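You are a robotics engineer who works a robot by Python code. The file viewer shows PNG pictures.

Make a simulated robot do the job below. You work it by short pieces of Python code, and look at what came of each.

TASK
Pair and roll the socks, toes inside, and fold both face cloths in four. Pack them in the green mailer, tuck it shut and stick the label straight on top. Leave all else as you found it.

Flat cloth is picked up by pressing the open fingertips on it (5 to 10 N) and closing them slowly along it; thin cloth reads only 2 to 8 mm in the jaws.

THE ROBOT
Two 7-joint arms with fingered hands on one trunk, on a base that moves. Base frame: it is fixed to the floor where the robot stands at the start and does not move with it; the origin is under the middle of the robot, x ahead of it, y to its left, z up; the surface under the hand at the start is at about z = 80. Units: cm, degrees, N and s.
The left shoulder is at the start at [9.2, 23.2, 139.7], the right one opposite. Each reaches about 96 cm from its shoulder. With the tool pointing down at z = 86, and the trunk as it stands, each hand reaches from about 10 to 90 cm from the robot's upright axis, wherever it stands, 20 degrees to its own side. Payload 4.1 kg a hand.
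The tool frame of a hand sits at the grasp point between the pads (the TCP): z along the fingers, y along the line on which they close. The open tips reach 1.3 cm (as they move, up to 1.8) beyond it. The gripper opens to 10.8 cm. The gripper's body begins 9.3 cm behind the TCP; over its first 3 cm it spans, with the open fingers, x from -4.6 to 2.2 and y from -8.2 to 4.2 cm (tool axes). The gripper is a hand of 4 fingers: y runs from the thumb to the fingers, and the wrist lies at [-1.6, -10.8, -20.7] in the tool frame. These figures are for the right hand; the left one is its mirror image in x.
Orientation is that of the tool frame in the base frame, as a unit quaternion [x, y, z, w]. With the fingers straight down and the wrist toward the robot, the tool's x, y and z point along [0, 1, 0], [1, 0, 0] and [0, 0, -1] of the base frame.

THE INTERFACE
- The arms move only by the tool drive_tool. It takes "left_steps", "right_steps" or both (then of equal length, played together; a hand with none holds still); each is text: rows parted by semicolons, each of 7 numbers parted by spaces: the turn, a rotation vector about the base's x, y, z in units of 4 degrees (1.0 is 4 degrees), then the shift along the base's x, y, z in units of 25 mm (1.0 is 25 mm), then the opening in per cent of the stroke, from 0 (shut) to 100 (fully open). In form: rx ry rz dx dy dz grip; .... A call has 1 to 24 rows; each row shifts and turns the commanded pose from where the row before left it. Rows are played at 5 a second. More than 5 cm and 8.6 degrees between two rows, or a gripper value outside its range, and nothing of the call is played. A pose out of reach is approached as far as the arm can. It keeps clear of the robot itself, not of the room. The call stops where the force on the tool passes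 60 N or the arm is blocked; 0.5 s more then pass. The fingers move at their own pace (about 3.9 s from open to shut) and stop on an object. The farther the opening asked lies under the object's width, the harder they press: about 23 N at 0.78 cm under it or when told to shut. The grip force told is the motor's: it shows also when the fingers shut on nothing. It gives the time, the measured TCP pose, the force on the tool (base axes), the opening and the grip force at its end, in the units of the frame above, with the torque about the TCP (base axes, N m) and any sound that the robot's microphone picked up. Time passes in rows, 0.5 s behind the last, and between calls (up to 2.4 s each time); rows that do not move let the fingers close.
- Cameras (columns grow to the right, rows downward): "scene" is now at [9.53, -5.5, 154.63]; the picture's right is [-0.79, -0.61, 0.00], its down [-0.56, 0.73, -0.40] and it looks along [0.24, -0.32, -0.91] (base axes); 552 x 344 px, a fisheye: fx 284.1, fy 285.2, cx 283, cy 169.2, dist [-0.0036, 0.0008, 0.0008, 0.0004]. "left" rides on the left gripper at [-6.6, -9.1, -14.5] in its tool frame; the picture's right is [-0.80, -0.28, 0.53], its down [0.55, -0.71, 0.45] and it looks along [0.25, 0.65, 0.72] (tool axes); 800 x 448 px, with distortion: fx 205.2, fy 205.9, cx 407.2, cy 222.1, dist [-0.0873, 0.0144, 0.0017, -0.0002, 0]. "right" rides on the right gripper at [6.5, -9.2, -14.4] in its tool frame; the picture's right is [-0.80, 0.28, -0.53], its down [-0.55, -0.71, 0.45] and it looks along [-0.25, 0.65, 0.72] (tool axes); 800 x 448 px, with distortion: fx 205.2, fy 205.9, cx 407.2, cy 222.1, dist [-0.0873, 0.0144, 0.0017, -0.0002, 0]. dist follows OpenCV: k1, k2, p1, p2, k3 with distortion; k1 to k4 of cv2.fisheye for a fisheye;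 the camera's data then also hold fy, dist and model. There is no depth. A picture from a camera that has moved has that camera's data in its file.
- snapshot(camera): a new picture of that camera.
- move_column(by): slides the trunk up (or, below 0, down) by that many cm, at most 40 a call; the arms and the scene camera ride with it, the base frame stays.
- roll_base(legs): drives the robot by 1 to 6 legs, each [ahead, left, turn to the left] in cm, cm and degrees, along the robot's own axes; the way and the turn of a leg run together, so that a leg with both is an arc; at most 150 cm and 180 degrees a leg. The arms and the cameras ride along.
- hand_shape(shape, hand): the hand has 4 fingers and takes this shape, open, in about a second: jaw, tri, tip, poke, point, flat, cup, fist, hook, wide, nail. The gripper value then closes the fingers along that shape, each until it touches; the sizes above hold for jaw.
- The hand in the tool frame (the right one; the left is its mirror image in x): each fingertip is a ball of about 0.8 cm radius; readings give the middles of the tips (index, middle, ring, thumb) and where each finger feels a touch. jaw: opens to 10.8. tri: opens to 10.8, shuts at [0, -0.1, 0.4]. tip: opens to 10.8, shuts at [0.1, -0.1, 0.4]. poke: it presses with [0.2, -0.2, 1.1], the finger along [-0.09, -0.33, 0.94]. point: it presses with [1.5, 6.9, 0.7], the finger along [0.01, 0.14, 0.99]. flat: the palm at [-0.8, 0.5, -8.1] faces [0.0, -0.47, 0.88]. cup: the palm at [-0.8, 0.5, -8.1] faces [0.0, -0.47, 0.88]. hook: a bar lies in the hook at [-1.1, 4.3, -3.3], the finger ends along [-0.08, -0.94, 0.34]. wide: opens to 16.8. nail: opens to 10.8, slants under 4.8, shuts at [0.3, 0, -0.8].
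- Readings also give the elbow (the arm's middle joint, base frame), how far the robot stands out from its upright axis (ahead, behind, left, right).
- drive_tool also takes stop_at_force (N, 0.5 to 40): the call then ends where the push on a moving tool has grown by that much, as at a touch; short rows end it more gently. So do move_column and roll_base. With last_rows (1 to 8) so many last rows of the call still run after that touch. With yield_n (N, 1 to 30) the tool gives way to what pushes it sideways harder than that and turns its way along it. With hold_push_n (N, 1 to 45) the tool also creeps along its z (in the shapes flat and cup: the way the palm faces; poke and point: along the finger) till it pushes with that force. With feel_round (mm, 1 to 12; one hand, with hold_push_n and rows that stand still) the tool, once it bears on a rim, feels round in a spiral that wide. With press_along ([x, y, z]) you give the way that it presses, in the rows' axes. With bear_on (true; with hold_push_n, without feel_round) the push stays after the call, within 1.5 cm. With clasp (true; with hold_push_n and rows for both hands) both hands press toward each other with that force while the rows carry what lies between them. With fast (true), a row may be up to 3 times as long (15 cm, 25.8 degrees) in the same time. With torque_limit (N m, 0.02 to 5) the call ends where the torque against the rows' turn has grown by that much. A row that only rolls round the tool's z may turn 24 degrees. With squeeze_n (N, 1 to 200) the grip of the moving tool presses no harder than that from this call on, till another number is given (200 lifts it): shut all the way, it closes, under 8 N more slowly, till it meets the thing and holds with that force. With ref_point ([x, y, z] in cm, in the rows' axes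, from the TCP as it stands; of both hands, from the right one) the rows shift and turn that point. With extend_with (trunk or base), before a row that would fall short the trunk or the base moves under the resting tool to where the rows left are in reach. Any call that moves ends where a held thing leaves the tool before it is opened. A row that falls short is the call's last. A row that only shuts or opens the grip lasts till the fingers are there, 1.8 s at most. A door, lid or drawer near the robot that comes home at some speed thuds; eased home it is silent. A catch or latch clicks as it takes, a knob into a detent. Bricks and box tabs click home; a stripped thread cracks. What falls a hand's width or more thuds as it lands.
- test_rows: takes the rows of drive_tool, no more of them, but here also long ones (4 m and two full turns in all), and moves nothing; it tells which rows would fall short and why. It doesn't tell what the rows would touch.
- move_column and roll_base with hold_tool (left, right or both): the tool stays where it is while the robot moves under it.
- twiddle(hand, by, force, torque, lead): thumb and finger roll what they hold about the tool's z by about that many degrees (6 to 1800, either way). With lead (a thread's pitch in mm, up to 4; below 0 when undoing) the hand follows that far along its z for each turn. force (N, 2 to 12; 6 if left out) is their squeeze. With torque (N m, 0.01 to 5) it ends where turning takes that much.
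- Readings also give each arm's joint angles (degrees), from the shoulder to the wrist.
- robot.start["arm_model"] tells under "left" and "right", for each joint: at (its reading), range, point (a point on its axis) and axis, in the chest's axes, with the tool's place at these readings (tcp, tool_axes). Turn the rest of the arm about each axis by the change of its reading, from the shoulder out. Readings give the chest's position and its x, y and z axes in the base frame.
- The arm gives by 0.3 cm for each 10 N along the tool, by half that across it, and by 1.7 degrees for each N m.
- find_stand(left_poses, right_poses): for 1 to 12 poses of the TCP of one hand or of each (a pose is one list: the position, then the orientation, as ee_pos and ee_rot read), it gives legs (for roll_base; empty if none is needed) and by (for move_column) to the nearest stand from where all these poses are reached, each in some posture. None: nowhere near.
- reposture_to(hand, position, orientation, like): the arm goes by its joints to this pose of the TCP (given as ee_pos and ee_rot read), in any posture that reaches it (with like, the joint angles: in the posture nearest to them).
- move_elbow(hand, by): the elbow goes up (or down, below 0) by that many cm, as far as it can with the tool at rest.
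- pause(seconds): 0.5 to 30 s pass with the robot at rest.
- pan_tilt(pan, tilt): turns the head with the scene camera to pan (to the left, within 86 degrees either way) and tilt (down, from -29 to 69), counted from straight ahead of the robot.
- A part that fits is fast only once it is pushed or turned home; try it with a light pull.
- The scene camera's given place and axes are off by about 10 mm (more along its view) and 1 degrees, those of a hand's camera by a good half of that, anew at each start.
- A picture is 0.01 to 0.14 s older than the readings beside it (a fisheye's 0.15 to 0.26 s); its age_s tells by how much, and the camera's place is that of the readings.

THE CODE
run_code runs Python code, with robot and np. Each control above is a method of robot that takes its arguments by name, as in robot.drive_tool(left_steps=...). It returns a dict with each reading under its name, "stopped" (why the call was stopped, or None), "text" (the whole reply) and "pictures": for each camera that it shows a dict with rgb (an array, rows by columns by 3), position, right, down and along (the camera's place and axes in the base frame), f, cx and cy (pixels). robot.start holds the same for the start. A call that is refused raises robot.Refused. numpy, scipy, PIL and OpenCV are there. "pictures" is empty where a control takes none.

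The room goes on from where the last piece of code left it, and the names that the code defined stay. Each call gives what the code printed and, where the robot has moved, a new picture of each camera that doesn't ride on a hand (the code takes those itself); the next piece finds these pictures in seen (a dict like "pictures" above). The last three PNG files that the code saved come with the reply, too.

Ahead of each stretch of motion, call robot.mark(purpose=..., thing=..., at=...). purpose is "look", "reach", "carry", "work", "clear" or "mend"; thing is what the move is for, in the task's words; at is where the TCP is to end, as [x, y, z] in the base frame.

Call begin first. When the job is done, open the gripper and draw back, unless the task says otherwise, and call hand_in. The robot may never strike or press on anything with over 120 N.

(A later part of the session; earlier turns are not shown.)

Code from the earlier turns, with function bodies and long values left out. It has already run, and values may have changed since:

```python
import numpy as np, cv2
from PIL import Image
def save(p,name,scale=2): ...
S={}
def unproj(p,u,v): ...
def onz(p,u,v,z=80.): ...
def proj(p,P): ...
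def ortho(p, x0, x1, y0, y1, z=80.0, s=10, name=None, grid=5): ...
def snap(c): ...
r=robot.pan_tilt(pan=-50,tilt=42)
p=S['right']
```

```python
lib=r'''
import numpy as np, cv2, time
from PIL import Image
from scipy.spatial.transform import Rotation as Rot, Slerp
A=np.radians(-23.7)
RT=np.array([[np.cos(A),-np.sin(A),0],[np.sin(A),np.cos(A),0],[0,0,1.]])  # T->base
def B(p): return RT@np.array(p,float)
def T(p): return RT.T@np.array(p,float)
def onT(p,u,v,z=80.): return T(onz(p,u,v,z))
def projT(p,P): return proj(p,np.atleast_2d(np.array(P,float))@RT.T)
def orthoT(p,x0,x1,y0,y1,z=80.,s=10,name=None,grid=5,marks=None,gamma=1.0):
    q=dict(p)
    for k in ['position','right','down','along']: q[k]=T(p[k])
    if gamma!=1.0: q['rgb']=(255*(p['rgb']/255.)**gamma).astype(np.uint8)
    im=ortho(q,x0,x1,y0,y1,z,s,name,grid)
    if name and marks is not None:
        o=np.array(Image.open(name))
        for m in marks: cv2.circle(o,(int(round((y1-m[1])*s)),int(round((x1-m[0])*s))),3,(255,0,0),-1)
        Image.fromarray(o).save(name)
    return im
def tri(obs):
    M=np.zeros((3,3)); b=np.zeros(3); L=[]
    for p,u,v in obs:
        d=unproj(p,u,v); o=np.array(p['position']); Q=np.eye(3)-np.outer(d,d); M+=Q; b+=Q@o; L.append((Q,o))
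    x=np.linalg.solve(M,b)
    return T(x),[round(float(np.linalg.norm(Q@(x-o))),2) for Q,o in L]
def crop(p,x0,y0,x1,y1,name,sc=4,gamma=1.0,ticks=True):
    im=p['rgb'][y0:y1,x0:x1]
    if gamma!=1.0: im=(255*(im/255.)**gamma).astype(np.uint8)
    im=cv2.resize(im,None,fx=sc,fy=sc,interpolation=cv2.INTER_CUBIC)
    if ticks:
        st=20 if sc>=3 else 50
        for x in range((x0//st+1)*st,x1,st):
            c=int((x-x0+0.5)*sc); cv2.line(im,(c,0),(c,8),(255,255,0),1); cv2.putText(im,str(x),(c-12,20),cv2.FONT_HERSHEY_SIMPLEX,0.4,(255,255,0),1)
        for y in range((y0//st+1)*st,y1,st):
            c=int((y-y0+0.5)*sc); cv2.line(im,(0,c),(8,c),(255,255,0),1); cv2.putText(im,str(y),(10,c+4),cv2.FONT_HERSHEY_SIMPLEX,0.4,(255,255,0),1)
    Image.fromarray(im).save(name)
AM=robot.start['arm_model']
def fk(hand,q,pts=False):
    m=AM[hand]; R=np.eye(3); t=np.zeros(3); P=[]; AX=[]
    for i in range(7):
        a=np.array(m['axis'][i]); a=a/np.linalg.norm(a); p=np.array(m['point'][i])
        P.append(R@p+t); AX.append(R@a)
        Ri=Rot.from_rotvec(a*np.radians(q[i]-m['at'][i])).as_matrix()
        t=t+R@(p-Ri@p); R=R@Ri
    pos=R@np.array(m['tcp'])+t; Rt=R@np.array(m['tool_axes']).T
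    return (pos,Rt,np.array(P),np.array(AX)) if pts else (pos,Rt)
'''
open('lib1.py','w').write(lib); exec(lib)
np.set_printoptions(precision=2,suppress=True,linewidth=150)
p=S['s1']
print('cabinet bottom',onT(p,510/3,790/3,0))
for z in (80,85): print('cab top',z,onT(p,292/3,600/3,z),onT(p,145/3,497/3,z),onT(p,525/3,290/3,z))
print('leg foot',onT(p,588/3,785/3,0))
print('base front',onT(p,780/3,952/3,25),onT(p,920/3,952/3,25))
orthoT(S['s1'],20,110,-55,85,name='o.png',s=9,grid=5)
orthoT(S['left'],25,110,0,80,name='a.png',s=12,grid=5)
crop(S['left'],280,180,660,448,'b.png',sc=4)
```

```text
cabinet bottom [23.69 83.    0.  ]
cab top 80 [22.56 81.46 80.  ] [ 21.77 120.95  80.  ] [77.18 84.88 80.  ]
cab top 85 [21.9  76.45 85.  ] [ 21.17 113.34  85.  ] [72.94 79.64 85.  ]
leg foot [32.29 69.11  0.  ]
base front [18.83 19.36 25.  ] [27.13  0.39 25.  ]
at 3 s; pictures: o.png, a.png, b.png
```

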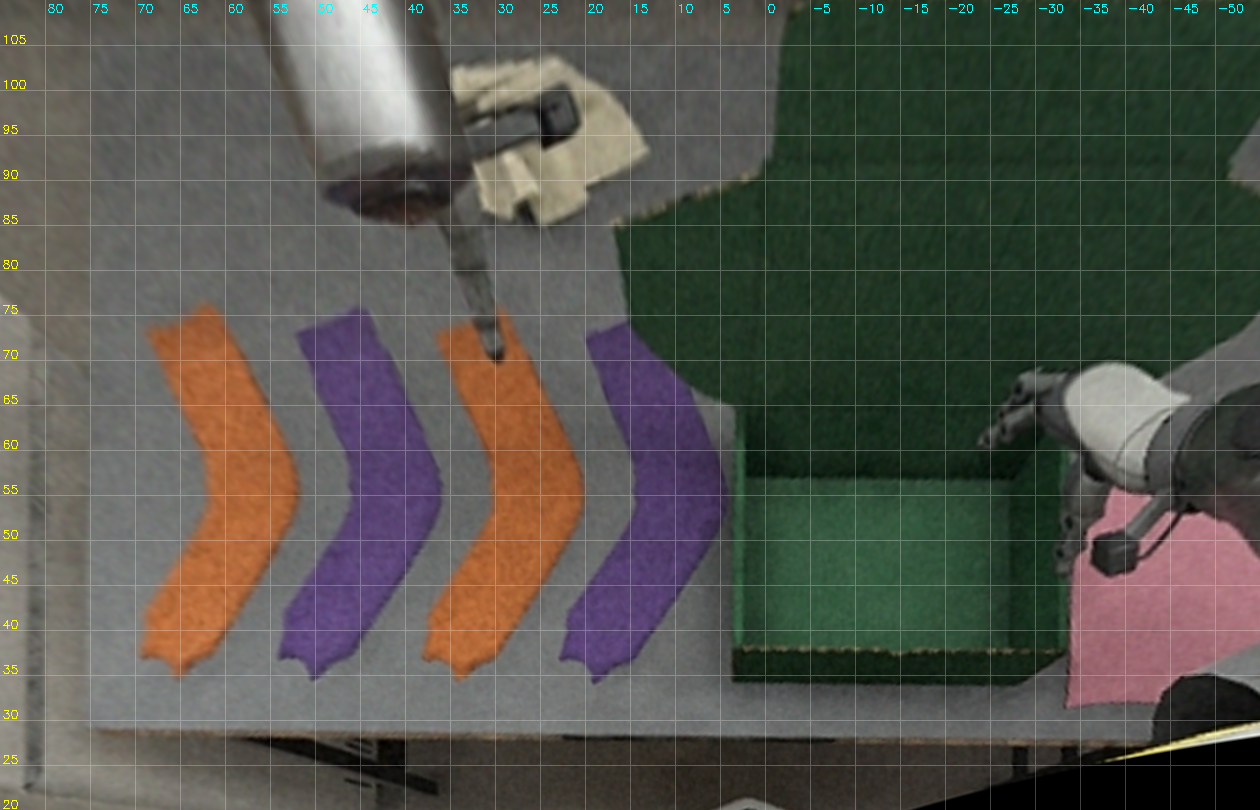

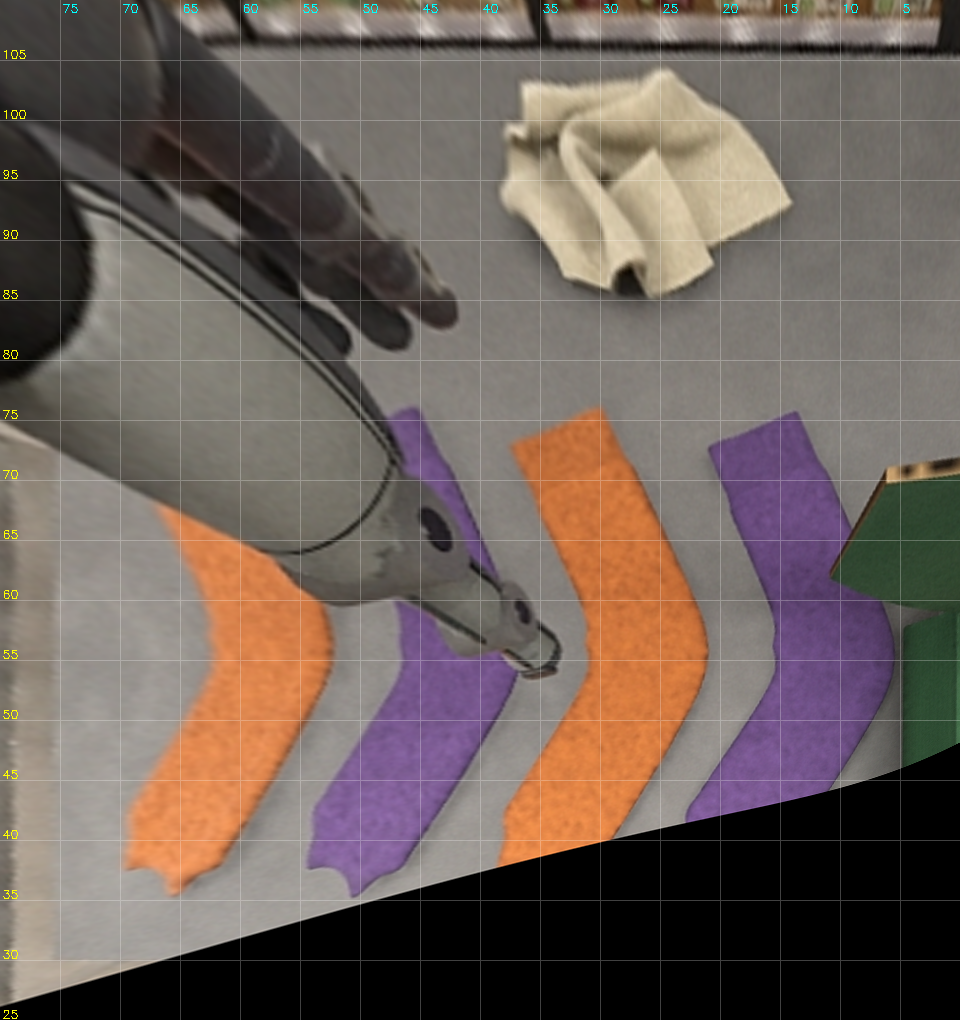

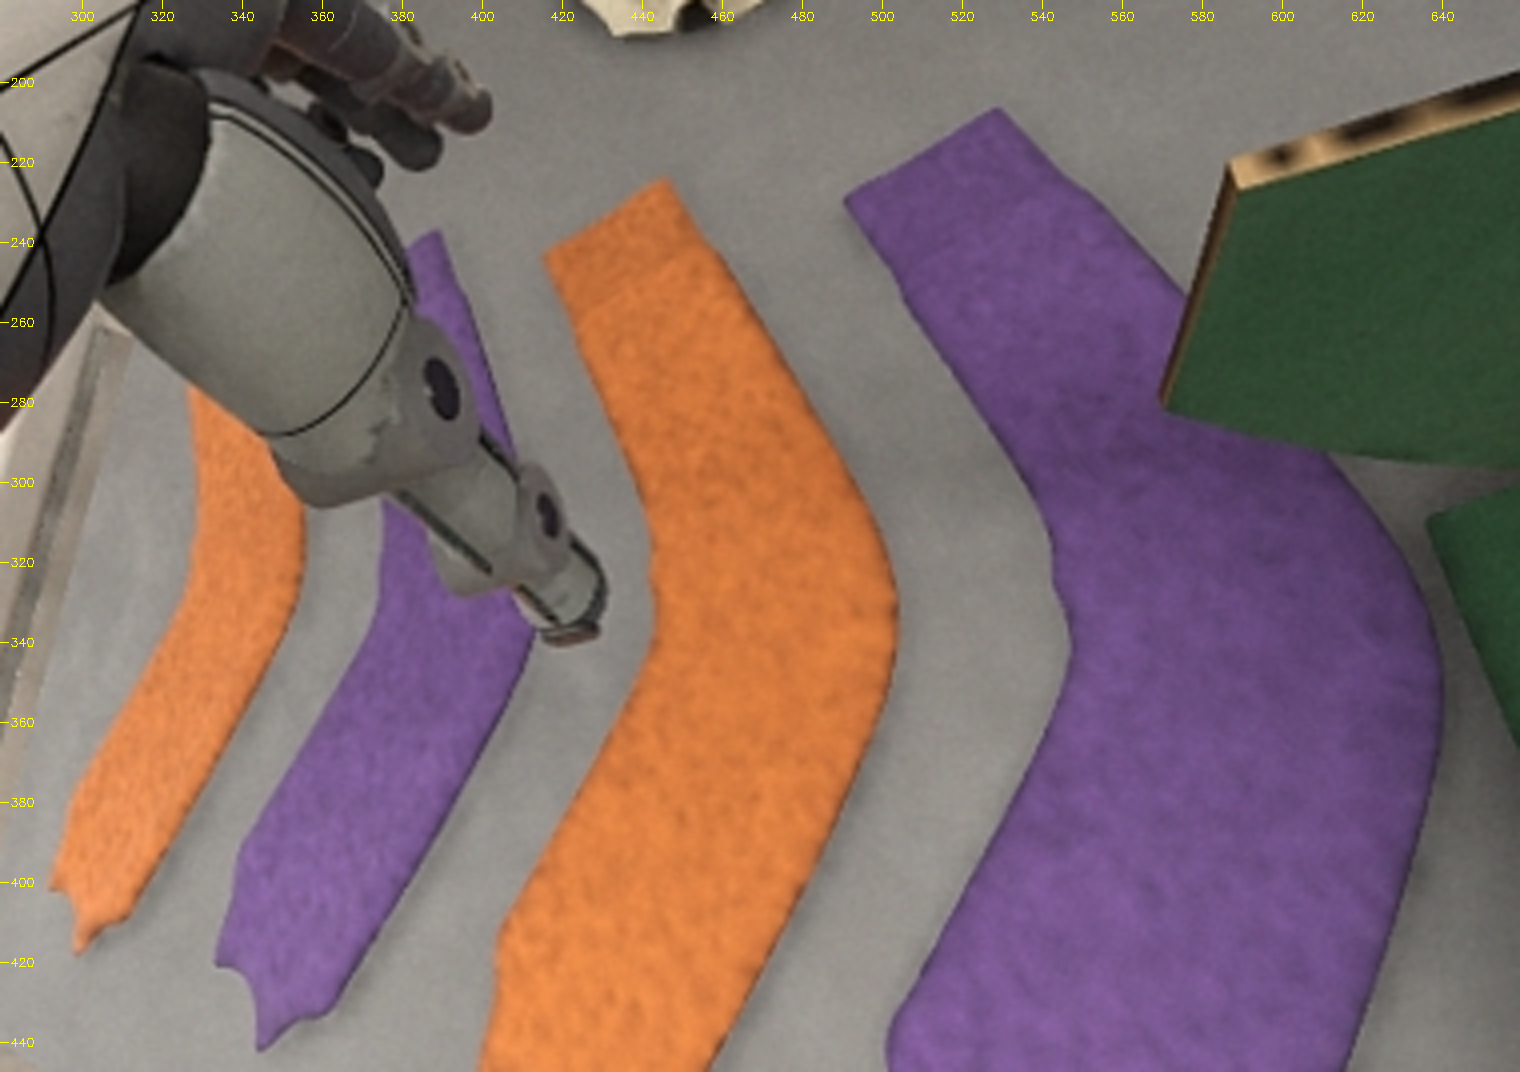

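```python
s1,s2,L,Rr,s0=S['s1'],S['s2'],S['left'],S['right'],S['scene']
print('wingL tip top',tri([(L,587,220),(s1,1000/3,388/3)]),tri([(L,587,220),(s2,412/3,712/3)]))
print('wingL tip low',tri([(L,570,281),(s1,990/3,455/3)]))
print('front left top',tri([(Rr,233/2,244/2),(s1,975/3,780/3)]))
print('front right top',tri([(Rr,662/2,857/2),(s1,1330/3,900/3),(s2,1010/3,880/3)]))
print('back left top',tri([(Rr,668/2,213/2),(s1,1063/3,552/3),(L,1340/2,596/2)]))
print('floor back left',tri([(Rr,637/2,315/2),(s1,1055/3,617/3)]))
print('flap R base',tri([(Rr,1283/2,318/2),(s1,1485/3,530/3)]))
crop(s1,310,95,530,320,'a.png',sc=5,gamma=0.6)
crop(Rr,100,0,800,448,'b.png',sc=2,gamma=0.6)
crop(s2,130,140,345,344,'o.png',sc=5,gamma=0.6)
```

```text
wingL tip top (array([ 58.54,  12.77, 107.29]), [0.26, 0.26]) (array([ 57.97,  13.22, 107.52]), [0.29, 0.29])
wingL tip low (array([57.98, 12.73, 99.61]), [0.55, 0.55])
front left top (array([33.45,  3.89, 92.13]), [0.27, 0.27])
front right top (array([ 32.99, -26.14,  92.76]), [1.02, 1.09, 0.68])
back left top (array([57.1 ,  4.68, 90.63]), [0.97, 1.2, 0.68])
floor back left (array([54.3 ,  2.12, 83.03]), [0.79, 0.79])
flap R base (array([ 56.64, -25.53, 113.37]), [1.0, 1.0])
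at 3 s; pictures: a.png, b.png, o.png
```

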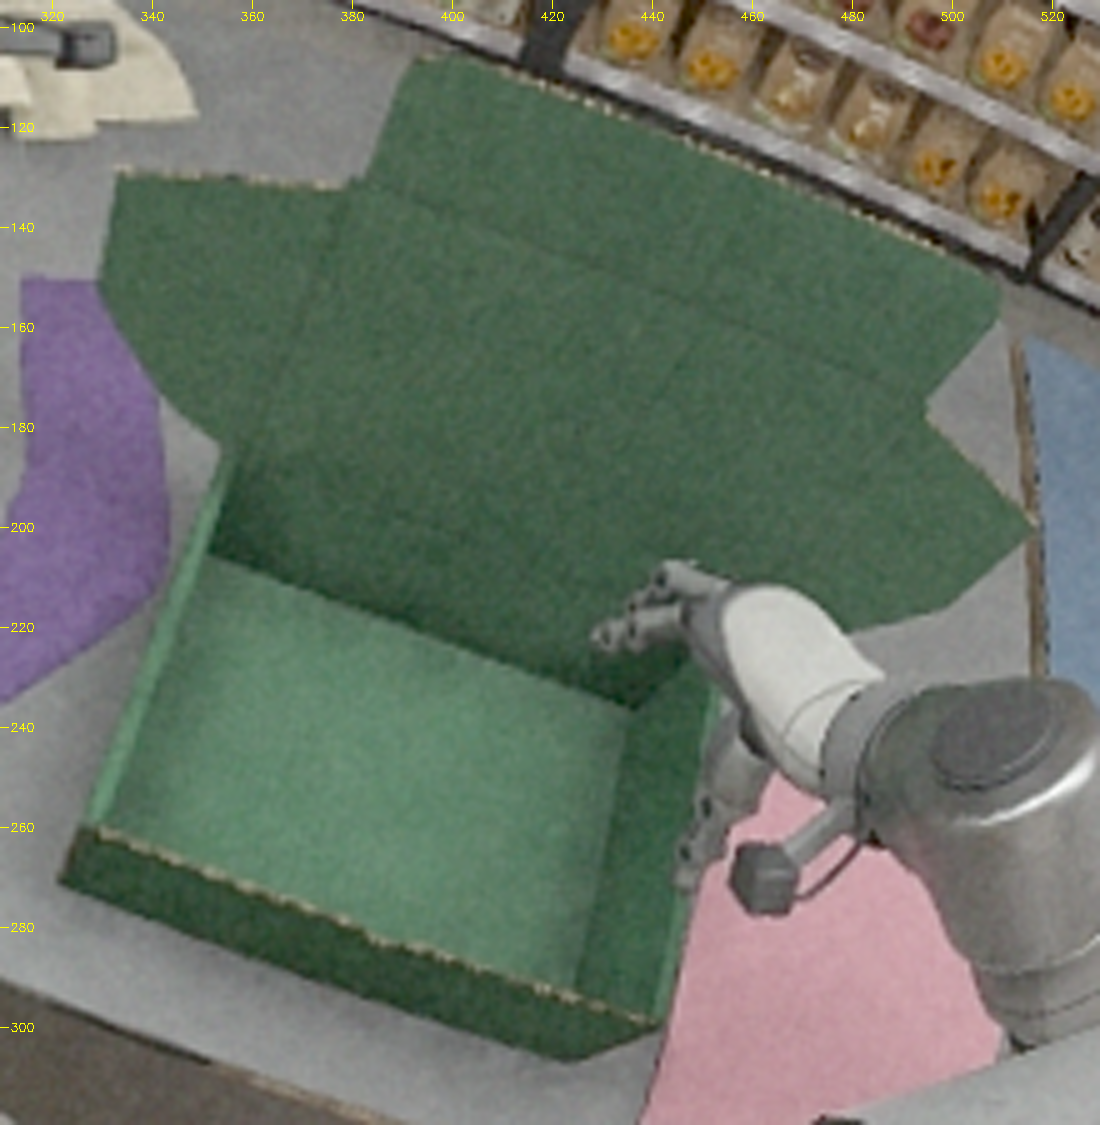

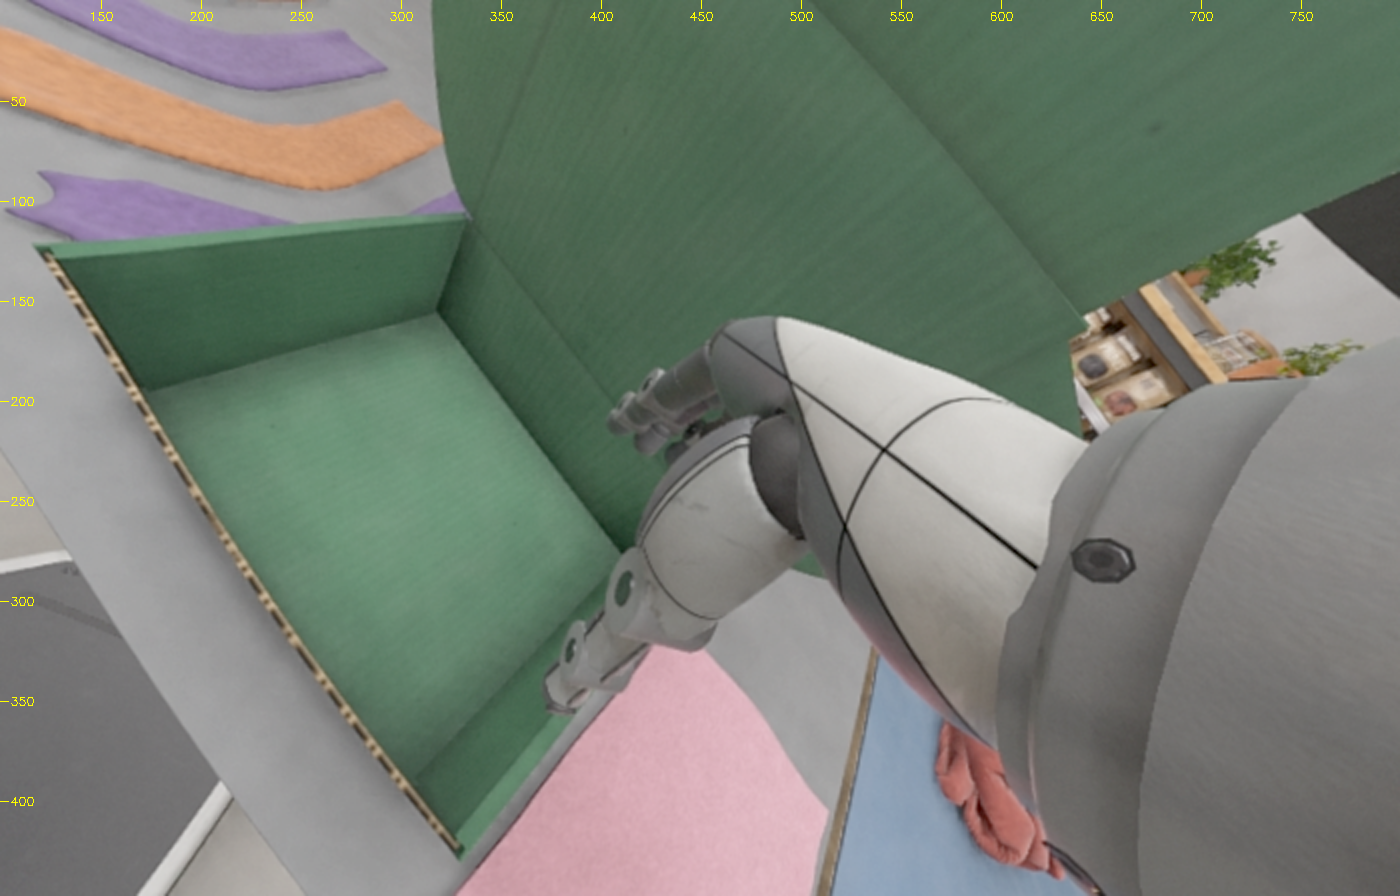

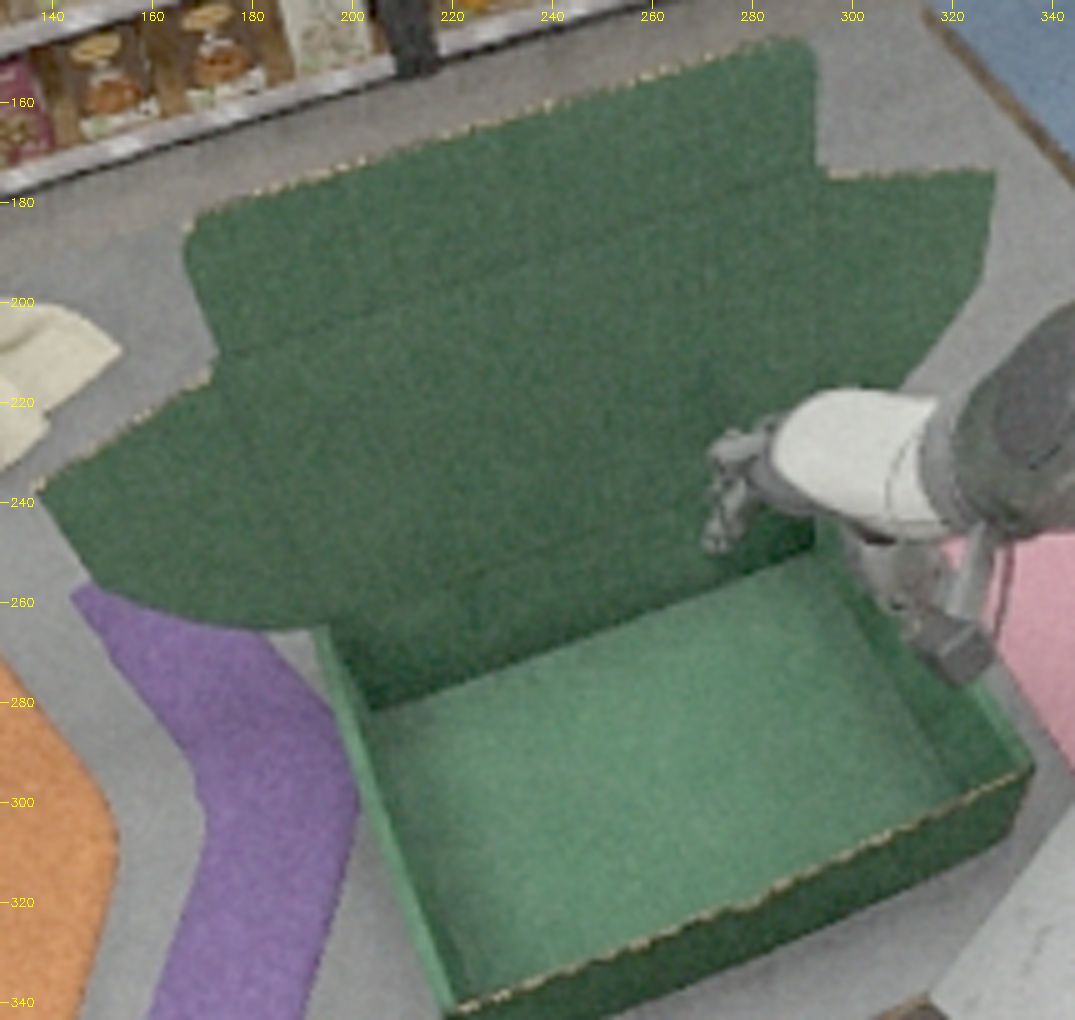

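```python
lib=r'''
from scipy.optimize import least_squares
def Rd(yaw=0.,pitch=0.,roll=0.):
    """tool orientation in T frame. yaw: heading of tool y (thumb->fingers), left positive.
    pitch>0: fingers (tool z) tip toward heading (wrist lowers on the thumb side). roll>0: tool z tips to the left of the heading."""
    R0=np.array([[0,1,0],[1,0,0],[0,0,-1.]])
    return Rot.from_euler('z',yaw,degrees=True).as_matrix()@Rot.from_euler('x',roll,degrees=True).as_matrix()@Rot.from_euler('y',-pitch,degrees=True).as_matrix()@R0
def quatB(R): return Rot.from_matrix(RT@R).as_quat()
def ik(hand,posT,R,stand,q0,w=0.02):
    # stand=(u,v,heading in T,chest z)
    Rc=Rot.from_euler('z',stand[2],degrees=True).as_matrix(); c=np.array([stand[0],stand[1],stand[3]])
    pt=Rc.T@(np.array(posT)-c); Rt=Rc.T@R
    rg=np.array(AM[hand]['range']); q0=np.clip(np.array(q0,float),rg[:,0]+2.01,rg[:,1]-2.01)
    def f(q):
        p,Rr=fk(hand,q)
        return np.concatenate([p-pt,Rot.from_matrix(Rr@Rt.T).as_rotvec()*30,w*(q-q0)/10])
    s=least_squares(f,q0,bounds=(rg[:,0]+2,rg[:,1]-2),max_nfev=60)
    return s.x,np.linalg.norm(s.fun[:3]),np.degrees(np.linalg.norm(s.fun[3:6])/30)
ST={'r':robot.start}
def upd(r):
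    if 'left_ee_pos' in r: ST['r']=r
    return r
def pose(hand):
    r=ST['r']; return T(r[hand+'_ee_pos']), RT.T@Rot.from_quat(r[hand+'_ee_rot']).as_matrix()
def stand():
    r=ST['r']; c=T(r['chest position']); return (c[0],c[1],r['robot x, y, heading'][2]-np.degrees(A),c[2])
def ypr(R):
    R0=np.array([[0,1,0],[1,0,0],[0,0,-1.]])
    e=Rot.from_matrix(R@R0.T).as_euler('ZXY',degrees=True); return np.array([e[0],-e[2],e[1]])
def tips(hand):
    p,R=pose(hand); return np.array(ST['r'][hand+'_fingertips'])@R.T+p
def show(hands=('left','right'),tp=False):
    r=ST['r']
    print('t',r['clock'],'stopped',r.get('stopped'),'stand',np.array(stand()))
    for h in hands:
        p,R=pose(h)
        print(' ',h,p,'ypr',ypr(R).round(1),'F',T(r[h+'_wrist_force']).round(1),'w',r[h+'_width'],'gf',r[h+'_grasp_force'],'q',np.array(r[h+'_joint angles']).round(0))
        if tp: print('    tips',tips(h).round(2).tolist())
    known=('clock','ee_pos','ee_rot','wrist_force','_torque','_width','grasp_force','_shape','fingertips','joint angles','elbow','trunk travel','robot x','stands out','chest','head pan')
    for l in r['text'].split('\n'):
        if not any(k in l.split(':')[0] for k in known): print('   *',l)
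'''
open('lib2.py','w').write(lib); exec(lib)
print(Rd(0,30,0)[:,2],Rd(0,0,30)[:,2],ypr(Rd(20,30,10)))
qL=robot.start['left_joint angles']; qR=robot.start['right_joint angles']
for st in [(-5,42,0,137.3),(-10,42,0,137.3),(-10,42,0,127),(-5,42,0,127)]:
    print(st)
    for h,q,pos,R in [('left',qL,(72,16.5,81.5),Rd(25)),('left',qL,(72,16.5,81.5),Rd(-65)),('left',qL,(72,64,81.5),Rd(25)),('left',qL,(72,64,81.5),Rd(-65)),('right',qR,(39,18,81.5),Rd(-30)),('right',qR,(39,65,81.5),Rd(-30)),('right',qR,(39,65,81.5),Rd(60)),
                      ('right',qR,(72,16.5,81.5),Rd(25)),('right',qR,(72,64,81.5),Rd(25)),('left',qL,(39,18,81.5),Rd(-30)),('left',qL,(39,65,81.5),Rd(-30))]:
        s,e,a=ik(h,pos,R,st,q); print('  ',h,pos,ypr(R),s.round(0),round(e,1),round(a,1))
```

```text
[ 0.5   0.   -0.87] [ 0.    0.5  -0.87] [20. 30. 10.]
(-5, 42, 0, 137.3)
   left (72, 16.5, 81.5) [25. -0.  0.] [  71.  -20.  -58.    7. -162.   47.  -94.] 11.2 10.9
   left (72, 16.5, 81.5) [-65.  -0.   0.] [  78.  -17. -145.   13. -162.  -20.  -66.] 10.2 10.9
   left (72, 64, 81.5) [25. -0.  0.] [  68.   23. -106.   33. -116.   36. -100.] 0.0 0.0
   left (72, 64, 81.5) [-65.  -0.   0.] [  66.   14. -138.    6. -162.  -50.  -91.] 2.5 3.1
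   right (39, 18, 81.5) [-30.  -0.   0.] [  45.   51. -109.  116.    3.  -83.  140.] 0.0 0.0
   right (39, 65, 81.5) [-30.  -0.   0.] [ 47. -19. -96.  57.  20. -95. 130.] 0.0 0.0
   right (39, 65, 81.5) [60. -0.  0.] [  72.    0. -123.   79.   11.  -32.   97.] 0.0 0.0
   right (72, 16.5, 81.5) [25. -0.  0.] [  61.   32. -118.   37.    5.   12.  106.] 0.0 0.0
   right (72, 64, 81.5) [25. -0.  0.] [  71.  -17. -145.   20.   86.  -15.   70.] 6.2 4.4
   left (39, 18, 81.5) [-30.  -0.   0.] [  80.  -12. -113.   66. -142.   49.  -80.] 0.0 0.0
   left (39, 65, 81.5) [-30.  -0.   0.] [  37.   62.  -79.  109. -162.   34. -122.] 0.0 0.0
(-10, 42, 0, 137.3)
   left (72, 16.5, 81.5) [25. -0.  0.] [  72.  -18.  -57.    7. -162.   44.  -96.] 14.1 13.0
   left (72, 16.5, 81.5) [-65.  -0.   0.] [  78.  -16. -145.   11. -162.  -20.  -67.] 13.4 13.0
   left (72, 64, 81.5) [25. -0.  0.] [  61.   12.  -33.    7. -162.   34. -133.] 1.0 0.8
   left (72, 64, 81.5) [-65.  -0.   0.] [  68.   14. -139.    6. -162.  -47.  -90.] 5.6 6.8
   right (39, 18, 81.5) [-30.  -0.   0.] [  49.   49. -109.  110.    8.  -78.  138.] 0.0 0.0
   right (39, 65, 81.5) [-30.  -0.   0.] [ 52. -21. -96.  49.  25. -88. 127.] 0.0 0.0
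   right (39, 65, 81.5) [60. -0.  0.] [  76.   -2. -128.   70.   10.  -21.  104.] 0.0 0.0
   right (72, 16.5, 81.5) [25. -0.  0.] [ 58.  19. -64.  21.  90. -28. -26.] 1.3 1.2
   right (72, 64, 81.5) [25. -0.  0.] [  72.  -15. -145.   20.   85.  -13.   71.] 9.5 6.4
   left (39, 18, 81.5) [-30.  -0.   0.] [  79.  -11. -114.   58. -136.   42.  -88.] 0.0 0.0
   left (39, 65, 81.5) [-30.  -0.   0.] [  51.   59.  -93.  102. -162.   30. -111.] 0.0 0.0
(-10, 42, 0, 127)
   left (72, 16.5, 81.5) [25. -0.  0.] [  79.  -18.  -49.    7. -162.   51. -101.] 10.6 11.3
   left (72, 16.5, 81.5) [-65.  -0.   0.] [  86.  -14. -145.   14. -162.  -26.  -60.] 9.8 11.6
   left (72, 64, 81.5) [25. -0.  0.] [  75.   27. -101.   34. -108.   42. -112.] 0.0 0.0
   left (72, 64, 81.5) [-65.  -0.   0.] [  75.   16. -141.    6. -162.  -56.  -85.] 2.6 3.4
   right (39, 18, 81.5) [-30.  -0.   0.] [  59.   57. -109.  127.   15.  -85.  137.] 0.0 0.0
   right (39, 65, 81.5) [-30.  -0.   0.] [  59.  -14.  -87.   70.   27. -104.  127.] 0.0 0.0
   right (39, 65, 81.5) [60. -0.  0.] [  90.    4. -124.   88.   18.  -26.  103.] 0.0 0.0
   right (72, 16.5, 81.5) [25. -0.  0.] [ 62.  36. -78.  53.  78. -30.   7.] 0.0 0.0
   right (72, 64, 81.5) [25. -0.  0.] [  79.  -14. -122.   21.   89.  -23.   50.] 5.6 5.0
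   left (39, 18, 81.5) [-30.  -0.   0.] [  92.   -4. -108.   73. -130.   48.  -87.] 0.0 0.0
   left (39, 65, 81.5) [-30.  -0.   0.] [  75.   63. -112.  117. -162.   33.  -95.] 0.0 0.0
(-5, 42, 0, 127)
   left (72, 16.5, 81.5) [25. -0.  0.] [  79.  -20.  -50.    7. -162.   55.  -99.] 7.8 8.7
   left (72, 16.5, 81.5) [-65.  -0.   0.] [  88.  -15. -145.   17. -162.  -26.  -59.] 6.7 9.1
   left (72, 64, 81.5) [25. -0.  0.] [  80.   33. -110.   54. -115.   43.  -93.] 0.0 0.0
   left (72, 64, 81.5) [-65.  -0.   0.] [  79.   22. -139.   24. -162.  -50.  -89.] 0.0 0.0
   right (39, 18, 81.5) [-30.  -0.   0.] [  54.   58. -110.  133.   10.  -91.  139.] 0.0 0.0
   right (39, 65, 81.5) [-30.  -0.   0.] [  53.  -15.  -88.   76.   22. -110.  129.] 0.0 0.0
   right (39, 65, 81.5) [60. -0.  0.] [  85.    6. -119.   96.   18.  -37.   98.] 0.0 0.0
   right (72, 16.5, 81.5) [25. -0.  0.] [  76.   43. -127.   61.    6.    5.  112.] 0.0 0.0
   right (72, 64, 81.5) [25. -0.  0.] [  79.  -16. -121.   21.   89.  -26.   49.] 2.4 2.2
   left (39, 18, 81.5) [-30.  -0.   0.] [  92.   -6. -107.   80. -134.   54.  -79.] 0.0 0.0
   left (39, 65, 81.5) [-30.  -0.   0.] [  64.   69. -101.  124. -162.   39. -103.] 0.0 0.0
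at 3 s; pictures: none, as the robot has not moved
```

```python
def best_ik(h,pos,R,st,seeds):
    b=None
    for q in seeds:
        s,e,a=ik(h,pos,R,st,q)
        if b is None or e+a*0.5<b[1]+b[2]*0.5: b=(s,e,a)
        if e+a<0.1: break
    return b
sL=[qL,[70,20,-100,50,-120,40,-100]]; sR=[qR,[60,20,-110,70,10,-40,110]]
tasks=[('left',(71,16.5,81.5),Rd(0)),('left',(71,64,81.5),Rd(0)),('right',(39,18,81.5),Rd(-10)),('right',(39,65,81.5),Rd(-10))]
t0=time.time()
for hd in (0,-15,-30):
  for u in (0,5):
    for v in (35,42,49):
      for z in (128,):
        st=(u,v,hd,z)
        print(st,[ (round(e,1),int(s[3])) for s,e,a in [best_ik(h,p,R,st,sL if h=='left' else sR) for h,p,R in tasks]])
print(time.time()-t0)
```

```text
(0, 35, 0, 128) [(np.float64(0.0), 13), (np.float64(0.0), 70), (np.float64(0.0), 134), (np.float64(0.0), 71)]
(0, 42, 0, 128) [(np.float64(2.8), 7), (np.float64(0.0), 71), (np.float64(0.0), 134), (np.float64(0.0), 88)]
(0, 49, 0, 128) [(np.float64(6.5), 14), (np.float64(0.0), 70), (np.float64(0.0), 132), (np.float64(0.0), 101)]
(5, 35, 0, 128) [(np.float64(0.0), 38), (np.float64(0.0), 84), (np.float64(0.0), 138), (np.float64(0.4), 79)]
(5, 42, 0, 128) [(np.float64(0.3), 15), (np.float64(0.0), 85), (np.float64(0.0), 138), (np.float64(0.0), 91)]
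(5, 49, 0, 128) [(np.float64(4.3), 21), (np.float64(0.0), 83), (np.float64(0.0), 135), (np.float64(0.0), 100)]
(0, 35, -15, 128) [(np.float64(0.0), 49), (np.float64(0.0), 85), (np.float64(0.0), 127), (np.float64(4.9), 81)]
(0, 42, -15, 128) [(np.float64(0.0), 28), (np.float64(0.0), 87), (np.float64(0.0), 128), (np.float64(0.5), 81)]
(0, 49, -15, 128) [(np.float64(1.8), 6), (np.float64(0.0), 86), (np.float64(0.0), 126), (np.float64(0.0), 92)]
(5, 35, -15, 128) [(np.float64(0.0), 61), (np.float64(0.0), 97), (np.float64(0.0), 132), (np.float64(5.0), 84)]
(5, 42, -15, 128) [(np.float64(0.0), 44), (np.float64(0.0), 98), (np.float64(0.0), 133), (np.float64(0.7), 84)]
(5, 49, -15, 128) [(np.float64(0.0), 12), (np.float64(0.0), 97), (np.float64(0.0), 131), (np.float64(0.0), 96)]
(0, 35, -30, 128) [(np.float64(0.0), 68), (np.float64(0.0), 95), (np.float64(0.0), 119), (np.float64(9.1), 81)]
(0, 42, -30, 128) [(np.float64(0.0), 55), (np.float64(0.0), 98), (np.float64(0.0), 120), (np.float64(4.8), 83)]
(0, 49, -30, 128) [(np.float64(0.0), 35), (np.float64(0.0), 98), (np.float64(0.0), 119), (np.float64(0.5), 84)]
(5, 35, -30, 128) [(np.float64(0.0), 78), (np.float64(0.0), 105), (np.float64(0.0), 125), (np.float64(7.8), 77)]
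(5, 42, -30, 128) [(np.float64(0.0), 65), (np.float64(0.0), 108), (np.float64(0.0), 126), (np.float64(3.8), 82)]
(5, 49, -30, 128) [(np.float64(0.0), 48), (np.float64(0.0), 108), (np.float64(0.0), 125), (np.float64(0.0), 89)]
2.9739761352539062
at 3 s; pictures: none, as the robot has not moved
```

```python
lib=r'''
def mark(purpose,thing,atT): robot.mark(purpose=purpose,thing=thing,at=[float(x) for x in B(atT).round(1)])
def leg_to(u,v,hd):
    s=stand(); r=ST['r']; xy=T([r['robot x, y, heading'][0],r['robot x, y, heading'][1],0])
    d=np.array([u-xy[0],v-xy[1]]); h0=np.radians(s[2]); th=np.radians(hd-s[2])
    c,sn=np.cos(-h0-th/2),np.sin(-h0-th/2); d=np.array([c*d[0]-sn*d[1],sn*d[0]+c*d[1]])
    if abs(th)>1e-3: d=d*(th/2)/np.sin(th/2)
    return [round(float(d[0]),2),round(float(d[1]),2),round(float(np.degrees(th)),2)]
def path(hand,wps,start=None,g0=None):
    """wps: list of (pos,R,grip,nrows); None keeps the previous value. returns list of (p,R,g)"""
    p,R=start if start is not None else pose(hand)
    g=G[hand] if g0 is None else g0
    out=[]
    for (p1,R1,g1,n) in wps:
        p1=p if p1 is None else np.array(p1,float); R1=R if R1 is None else R1; g1=g if g1 is None else g1
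        rv=Rot.from_matrix(R1@R.T).as_rotvec()
        for i in range(1,n+1):
            s=i/n; out.append((p+(p1-p)*s,Rot.from_rotvec(rv*s).as_matrix()@R,g+(g1-g)*s))
        p,R,g=p1,R1,g1
    return out
def rows(seq,start):
    p,R=start; L=[]
    for p1,R1,g in seq:
        rv=RT@Rot.from_matrix(R1@R.T).as_rotvec(degrees=True)/4; d=RT@(p1-p)/2.5
        L.append('%.4f %.4f %.4f %.4f %.4f %.4f %.1f'%(*rv,*d,min(100,max(0,g)))); p,R=p1,R1
    return L
G={'left':100.,'right':100.}
LOG=[]
def run(left=None,right=None,test=False,starts=None,**kw):
    seqs={h:list(s) for h,s in (('left',left),('right',right)) if s}
    n=max(len(s) for s in seqs.values())
    for h in seqs: seqs[h]+= [seqs[h][-1]]*(n-len(seqs[h]))
    RW={h:rows(seqs[h],(starts or {}).get(h,pose(h))) for h in seqs}
    if test:
        if n>24:
            idx=np.unique(np.linspace(0,n-1,24).round().astype(int))
            RW={h:rows([seqs[h][i] for i in idx],pose(h)) for h in seqs}
        r=robot.test_rows(**{h+'_steps':';'.join(RW[h]) for h in RW}); print(r['text']); return r
    for i in range(0,n,24):
        r=upd(robot.drive_tool(**{h+'_steps':';'.join(RW[h][i:i+24]) for h in RW},**kw))
        for h in seqs: G[h]=seqs[h][min(n,i+24)-1][2]
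        LOG.append(r['text'])
        if r['stopped']: print('STOPPED',r['stopped']); break
    return r
'''
open('lib3.py','w').write(lib); exec(lib)
lg=leg_to(1,35,0); print(lg)
mark('reach','orange sock',[66,34,102])
t0=time.time()
r=upd(robot.roll_base(legs=[lg])); show()
r=upd(robot.pan_tilt(pan=0,tilt=56))
print(time.time()-t0)
p=snap('scene'); S['s3']=p
orthoT(p,20,110,-20,85,name='o.png',s=10,grid=5)
S['l3']=snap('left'); save(S['l3'],'left.png')
S['r3']=snap('right'); save(S['r3'],'right.png')
```

```text
[8.07, 34.41, -24.0]
t 6.0 stopped None stand [  1.2   35.5   -0.4  137.32]
  left [ 65.55  34.11 102.02] ypr [-0.4 -0.2 -0. ] F [-1.3 -0.6 -0.3] w 10.75 gf 0.0 q [  98.   26. -109.   86. -121.   53.  -80.]
  right [33.25 -0.55 96.88] ypr [-0.3 -0.2 -0. ] F [-0.7  1.  -0.3] w 10.78 gf 0.1 q [  51.   94. -127.  140.  -31.  -54.  123.]
3.3087141513824463
at 8 s; pictures: scene, o.png, left.png, right.png
```

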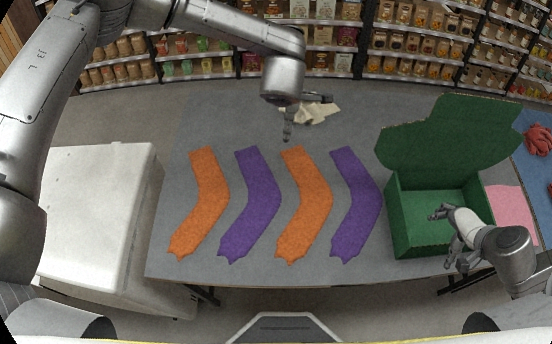

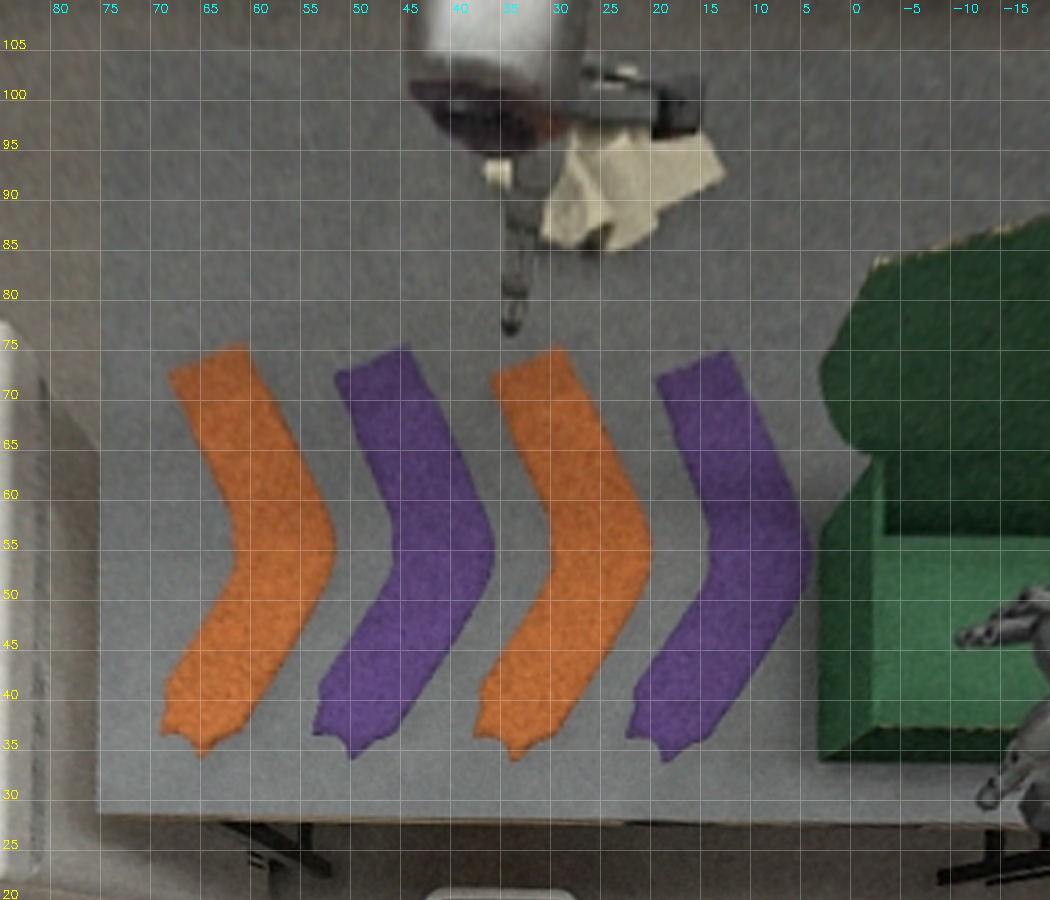

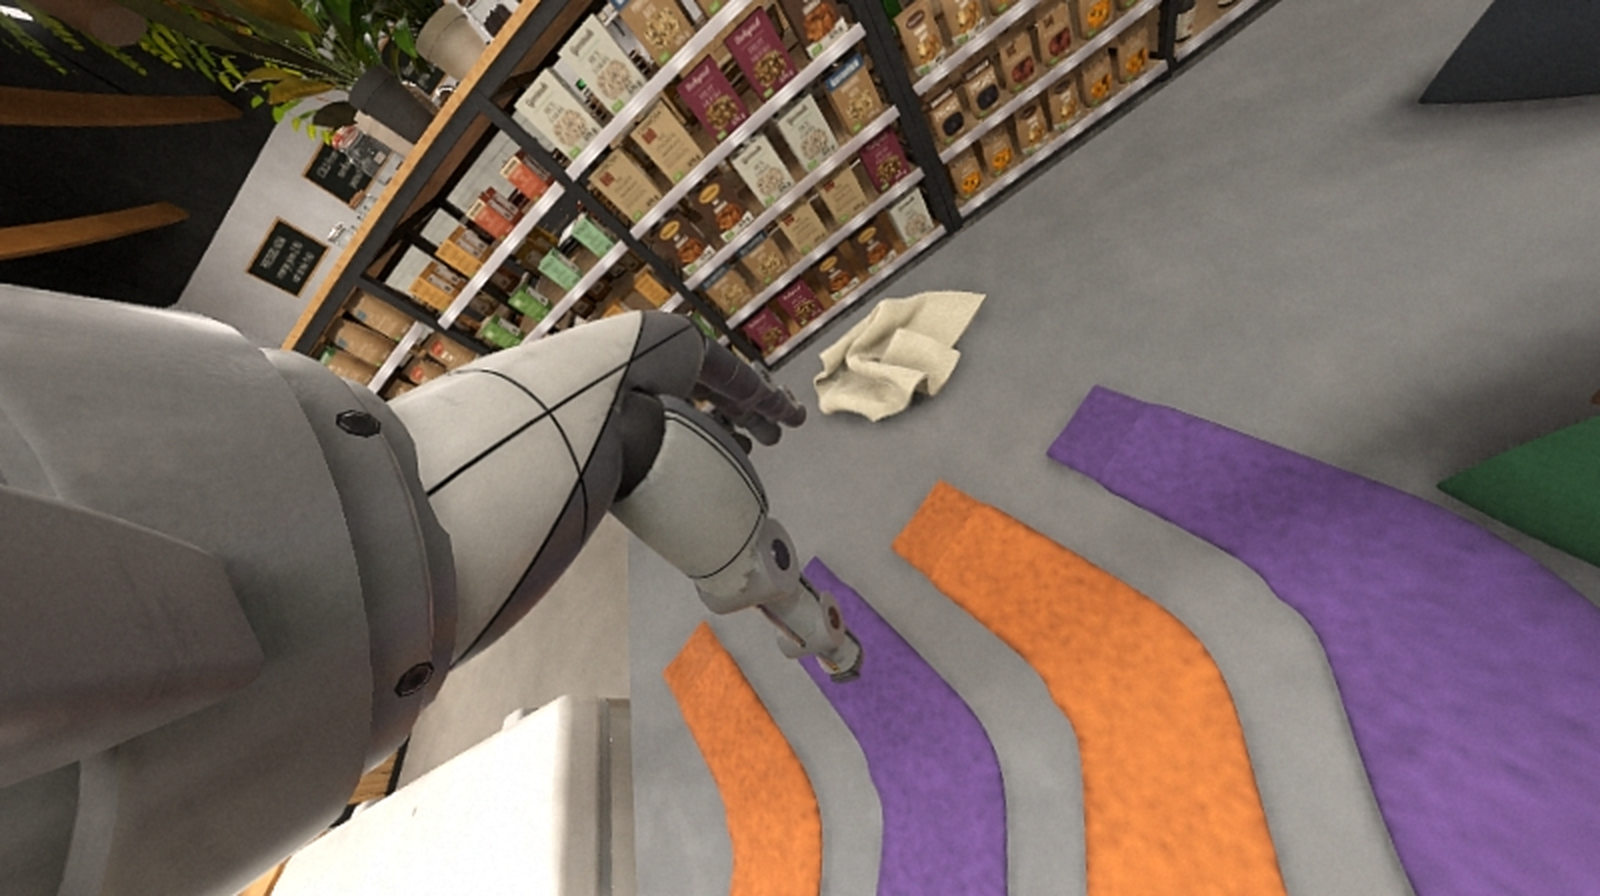

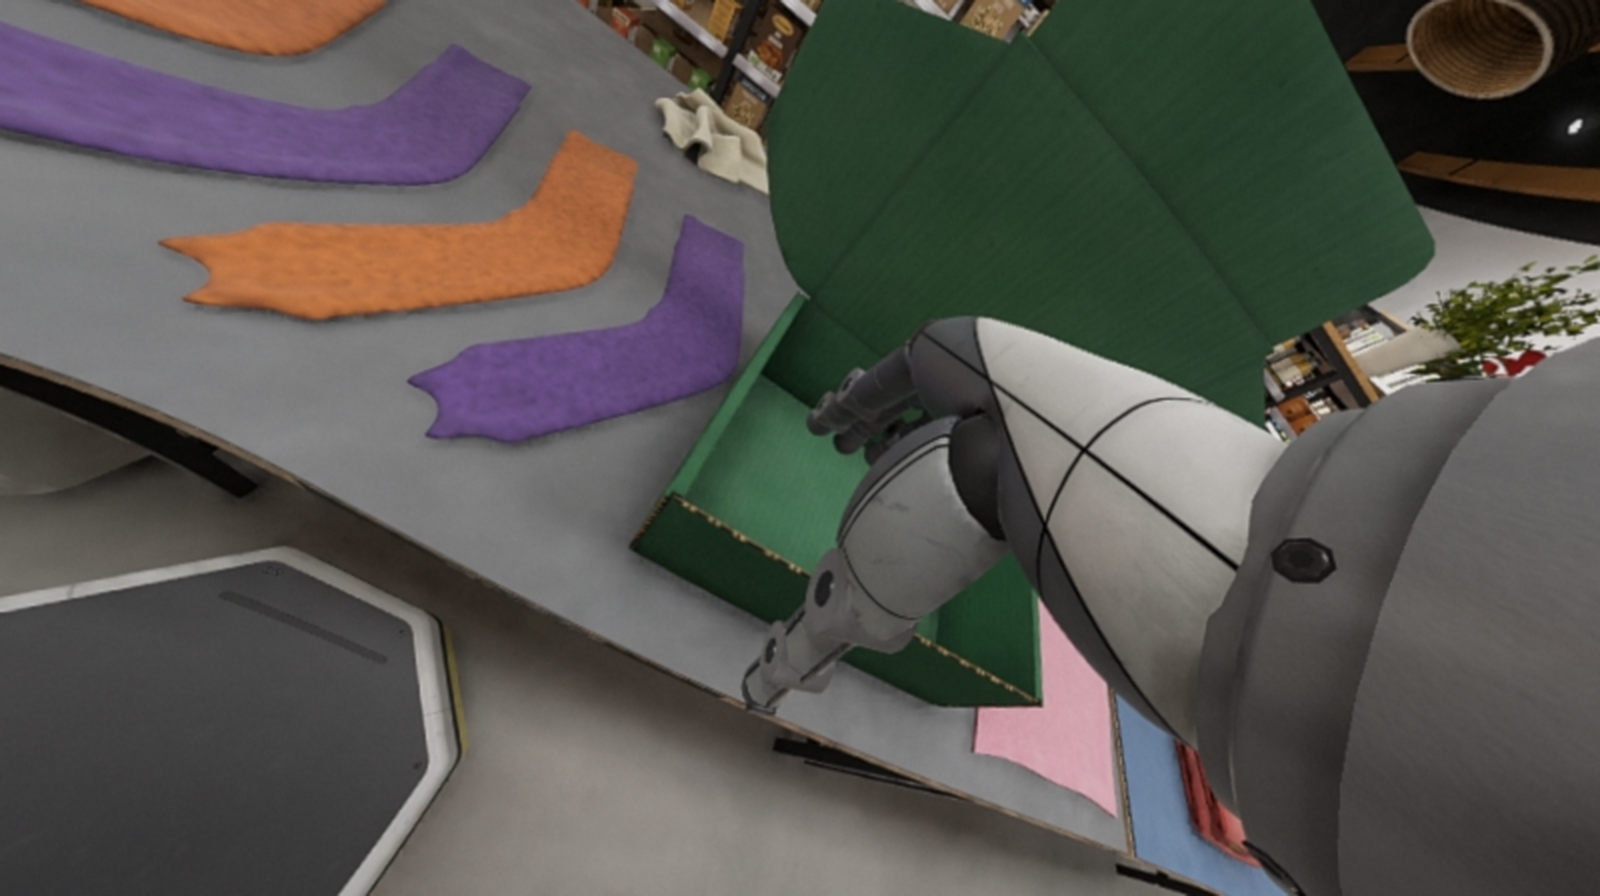

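```python
def off(h,p,R,dx=0.5):
    return np.array(p,float)+R[:,0]*(dx if h=='right' else -dx)
RL=Rd(20); RR=Rd(-25)
pL=off('left',[70.5,31.2,94],RL); pR=off('right',[39.6,33.2,94],RR)
sl=path('left',[(pL,RL,40,12)])
sr=path('right',[([35,12,98],Rd(-8),80,4),(pR,RR,40,8)])
run(sl,sr,test=True)
mark('reach','orange sock',[39.6,33.2,86])
run(sl,sr)
r=upd(robot.move_column(by=-8)); show(tp=True)
print(r['left_fingertips'],r['right_fingertips'])
l=snap('left'); rr=snap('right'); save(l,'left.png'); save(rr,'right.png')
orthoT(rr,25,80,10,75,z=80.3,name='o.png',s=16,marks=list(tips('right'))+list(tips('left')))
```

```text
right hand would fall short: row 2, 3, 4, 5, 6, 7, 8, 9 (row 2: joint 3, 4 at its end (1 is at the shoulder); short by 1.2 cm and 2.0 degrees; another posture of the arm reaches the last pose; with extend_with the robot looks for a place from which the rows are in reach)
left fingertips at the last pose, as now bent (base frame): [[83.0, -1.4, 93.7], [83.2, 0.5, 93.7], [83.3, 2.3, 94.1], [70.9, 1.0, 93.9]]
right fingertips at the last pose, as now bent (base frame): [[54.7, 11.1, 93.7], [53.3, 9.7, 93.7], [52.0, 8.5, 94.1], [45.4, 19.2, 93.9]]
t 10.9 stopped None stand [  0.74  35.62  -0.4  129.55]
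  left [66.15 33.67 92.85] ypr [3.  0.1 0.1] F [-1.8  0.9 -0.3] w 9.82 gf 0.1 q [  96.   24. -109.   82. -121.   54.  -80.]
    tips [[71.77, 33.11, 92.42], [71.76, 34.95, 92.48], [71.7, 36.77, 92.83], [60.49, 34.09, 92.5]]
  right [34.12  4.79 91.12] ypr [-2.8  5.   1.2] F [-5.7 -1.1 44.6] w 9.46 gf 0.2 q [  66.   80. -146.  145.  -34.  -74.  134.]
    tips [[39.72, 5.45, 91.19], [39.59, 3.49, 91.74], [39.64, 1.73, 91.55], [28.51, 4.39, 90.34]]
   * right_touch: [[0.32, 5.56, 0.78], [-0.54, 5.36, 0.8], -, -]
[[-0.85, 5.59, 0.43], [0.99, 5.67, 0.38], [2.81, 5.71, 0.03], [0.72, -5.63, 0.34]] [[0.94, 5.54, 0.44], [-1.01, 5.56, -0.15], [-2.77, 5.68, 0.01], [-0.69, -5.63, 0.27]]
at 11 s; pictures: scene, left.png, right.png, o.png
```

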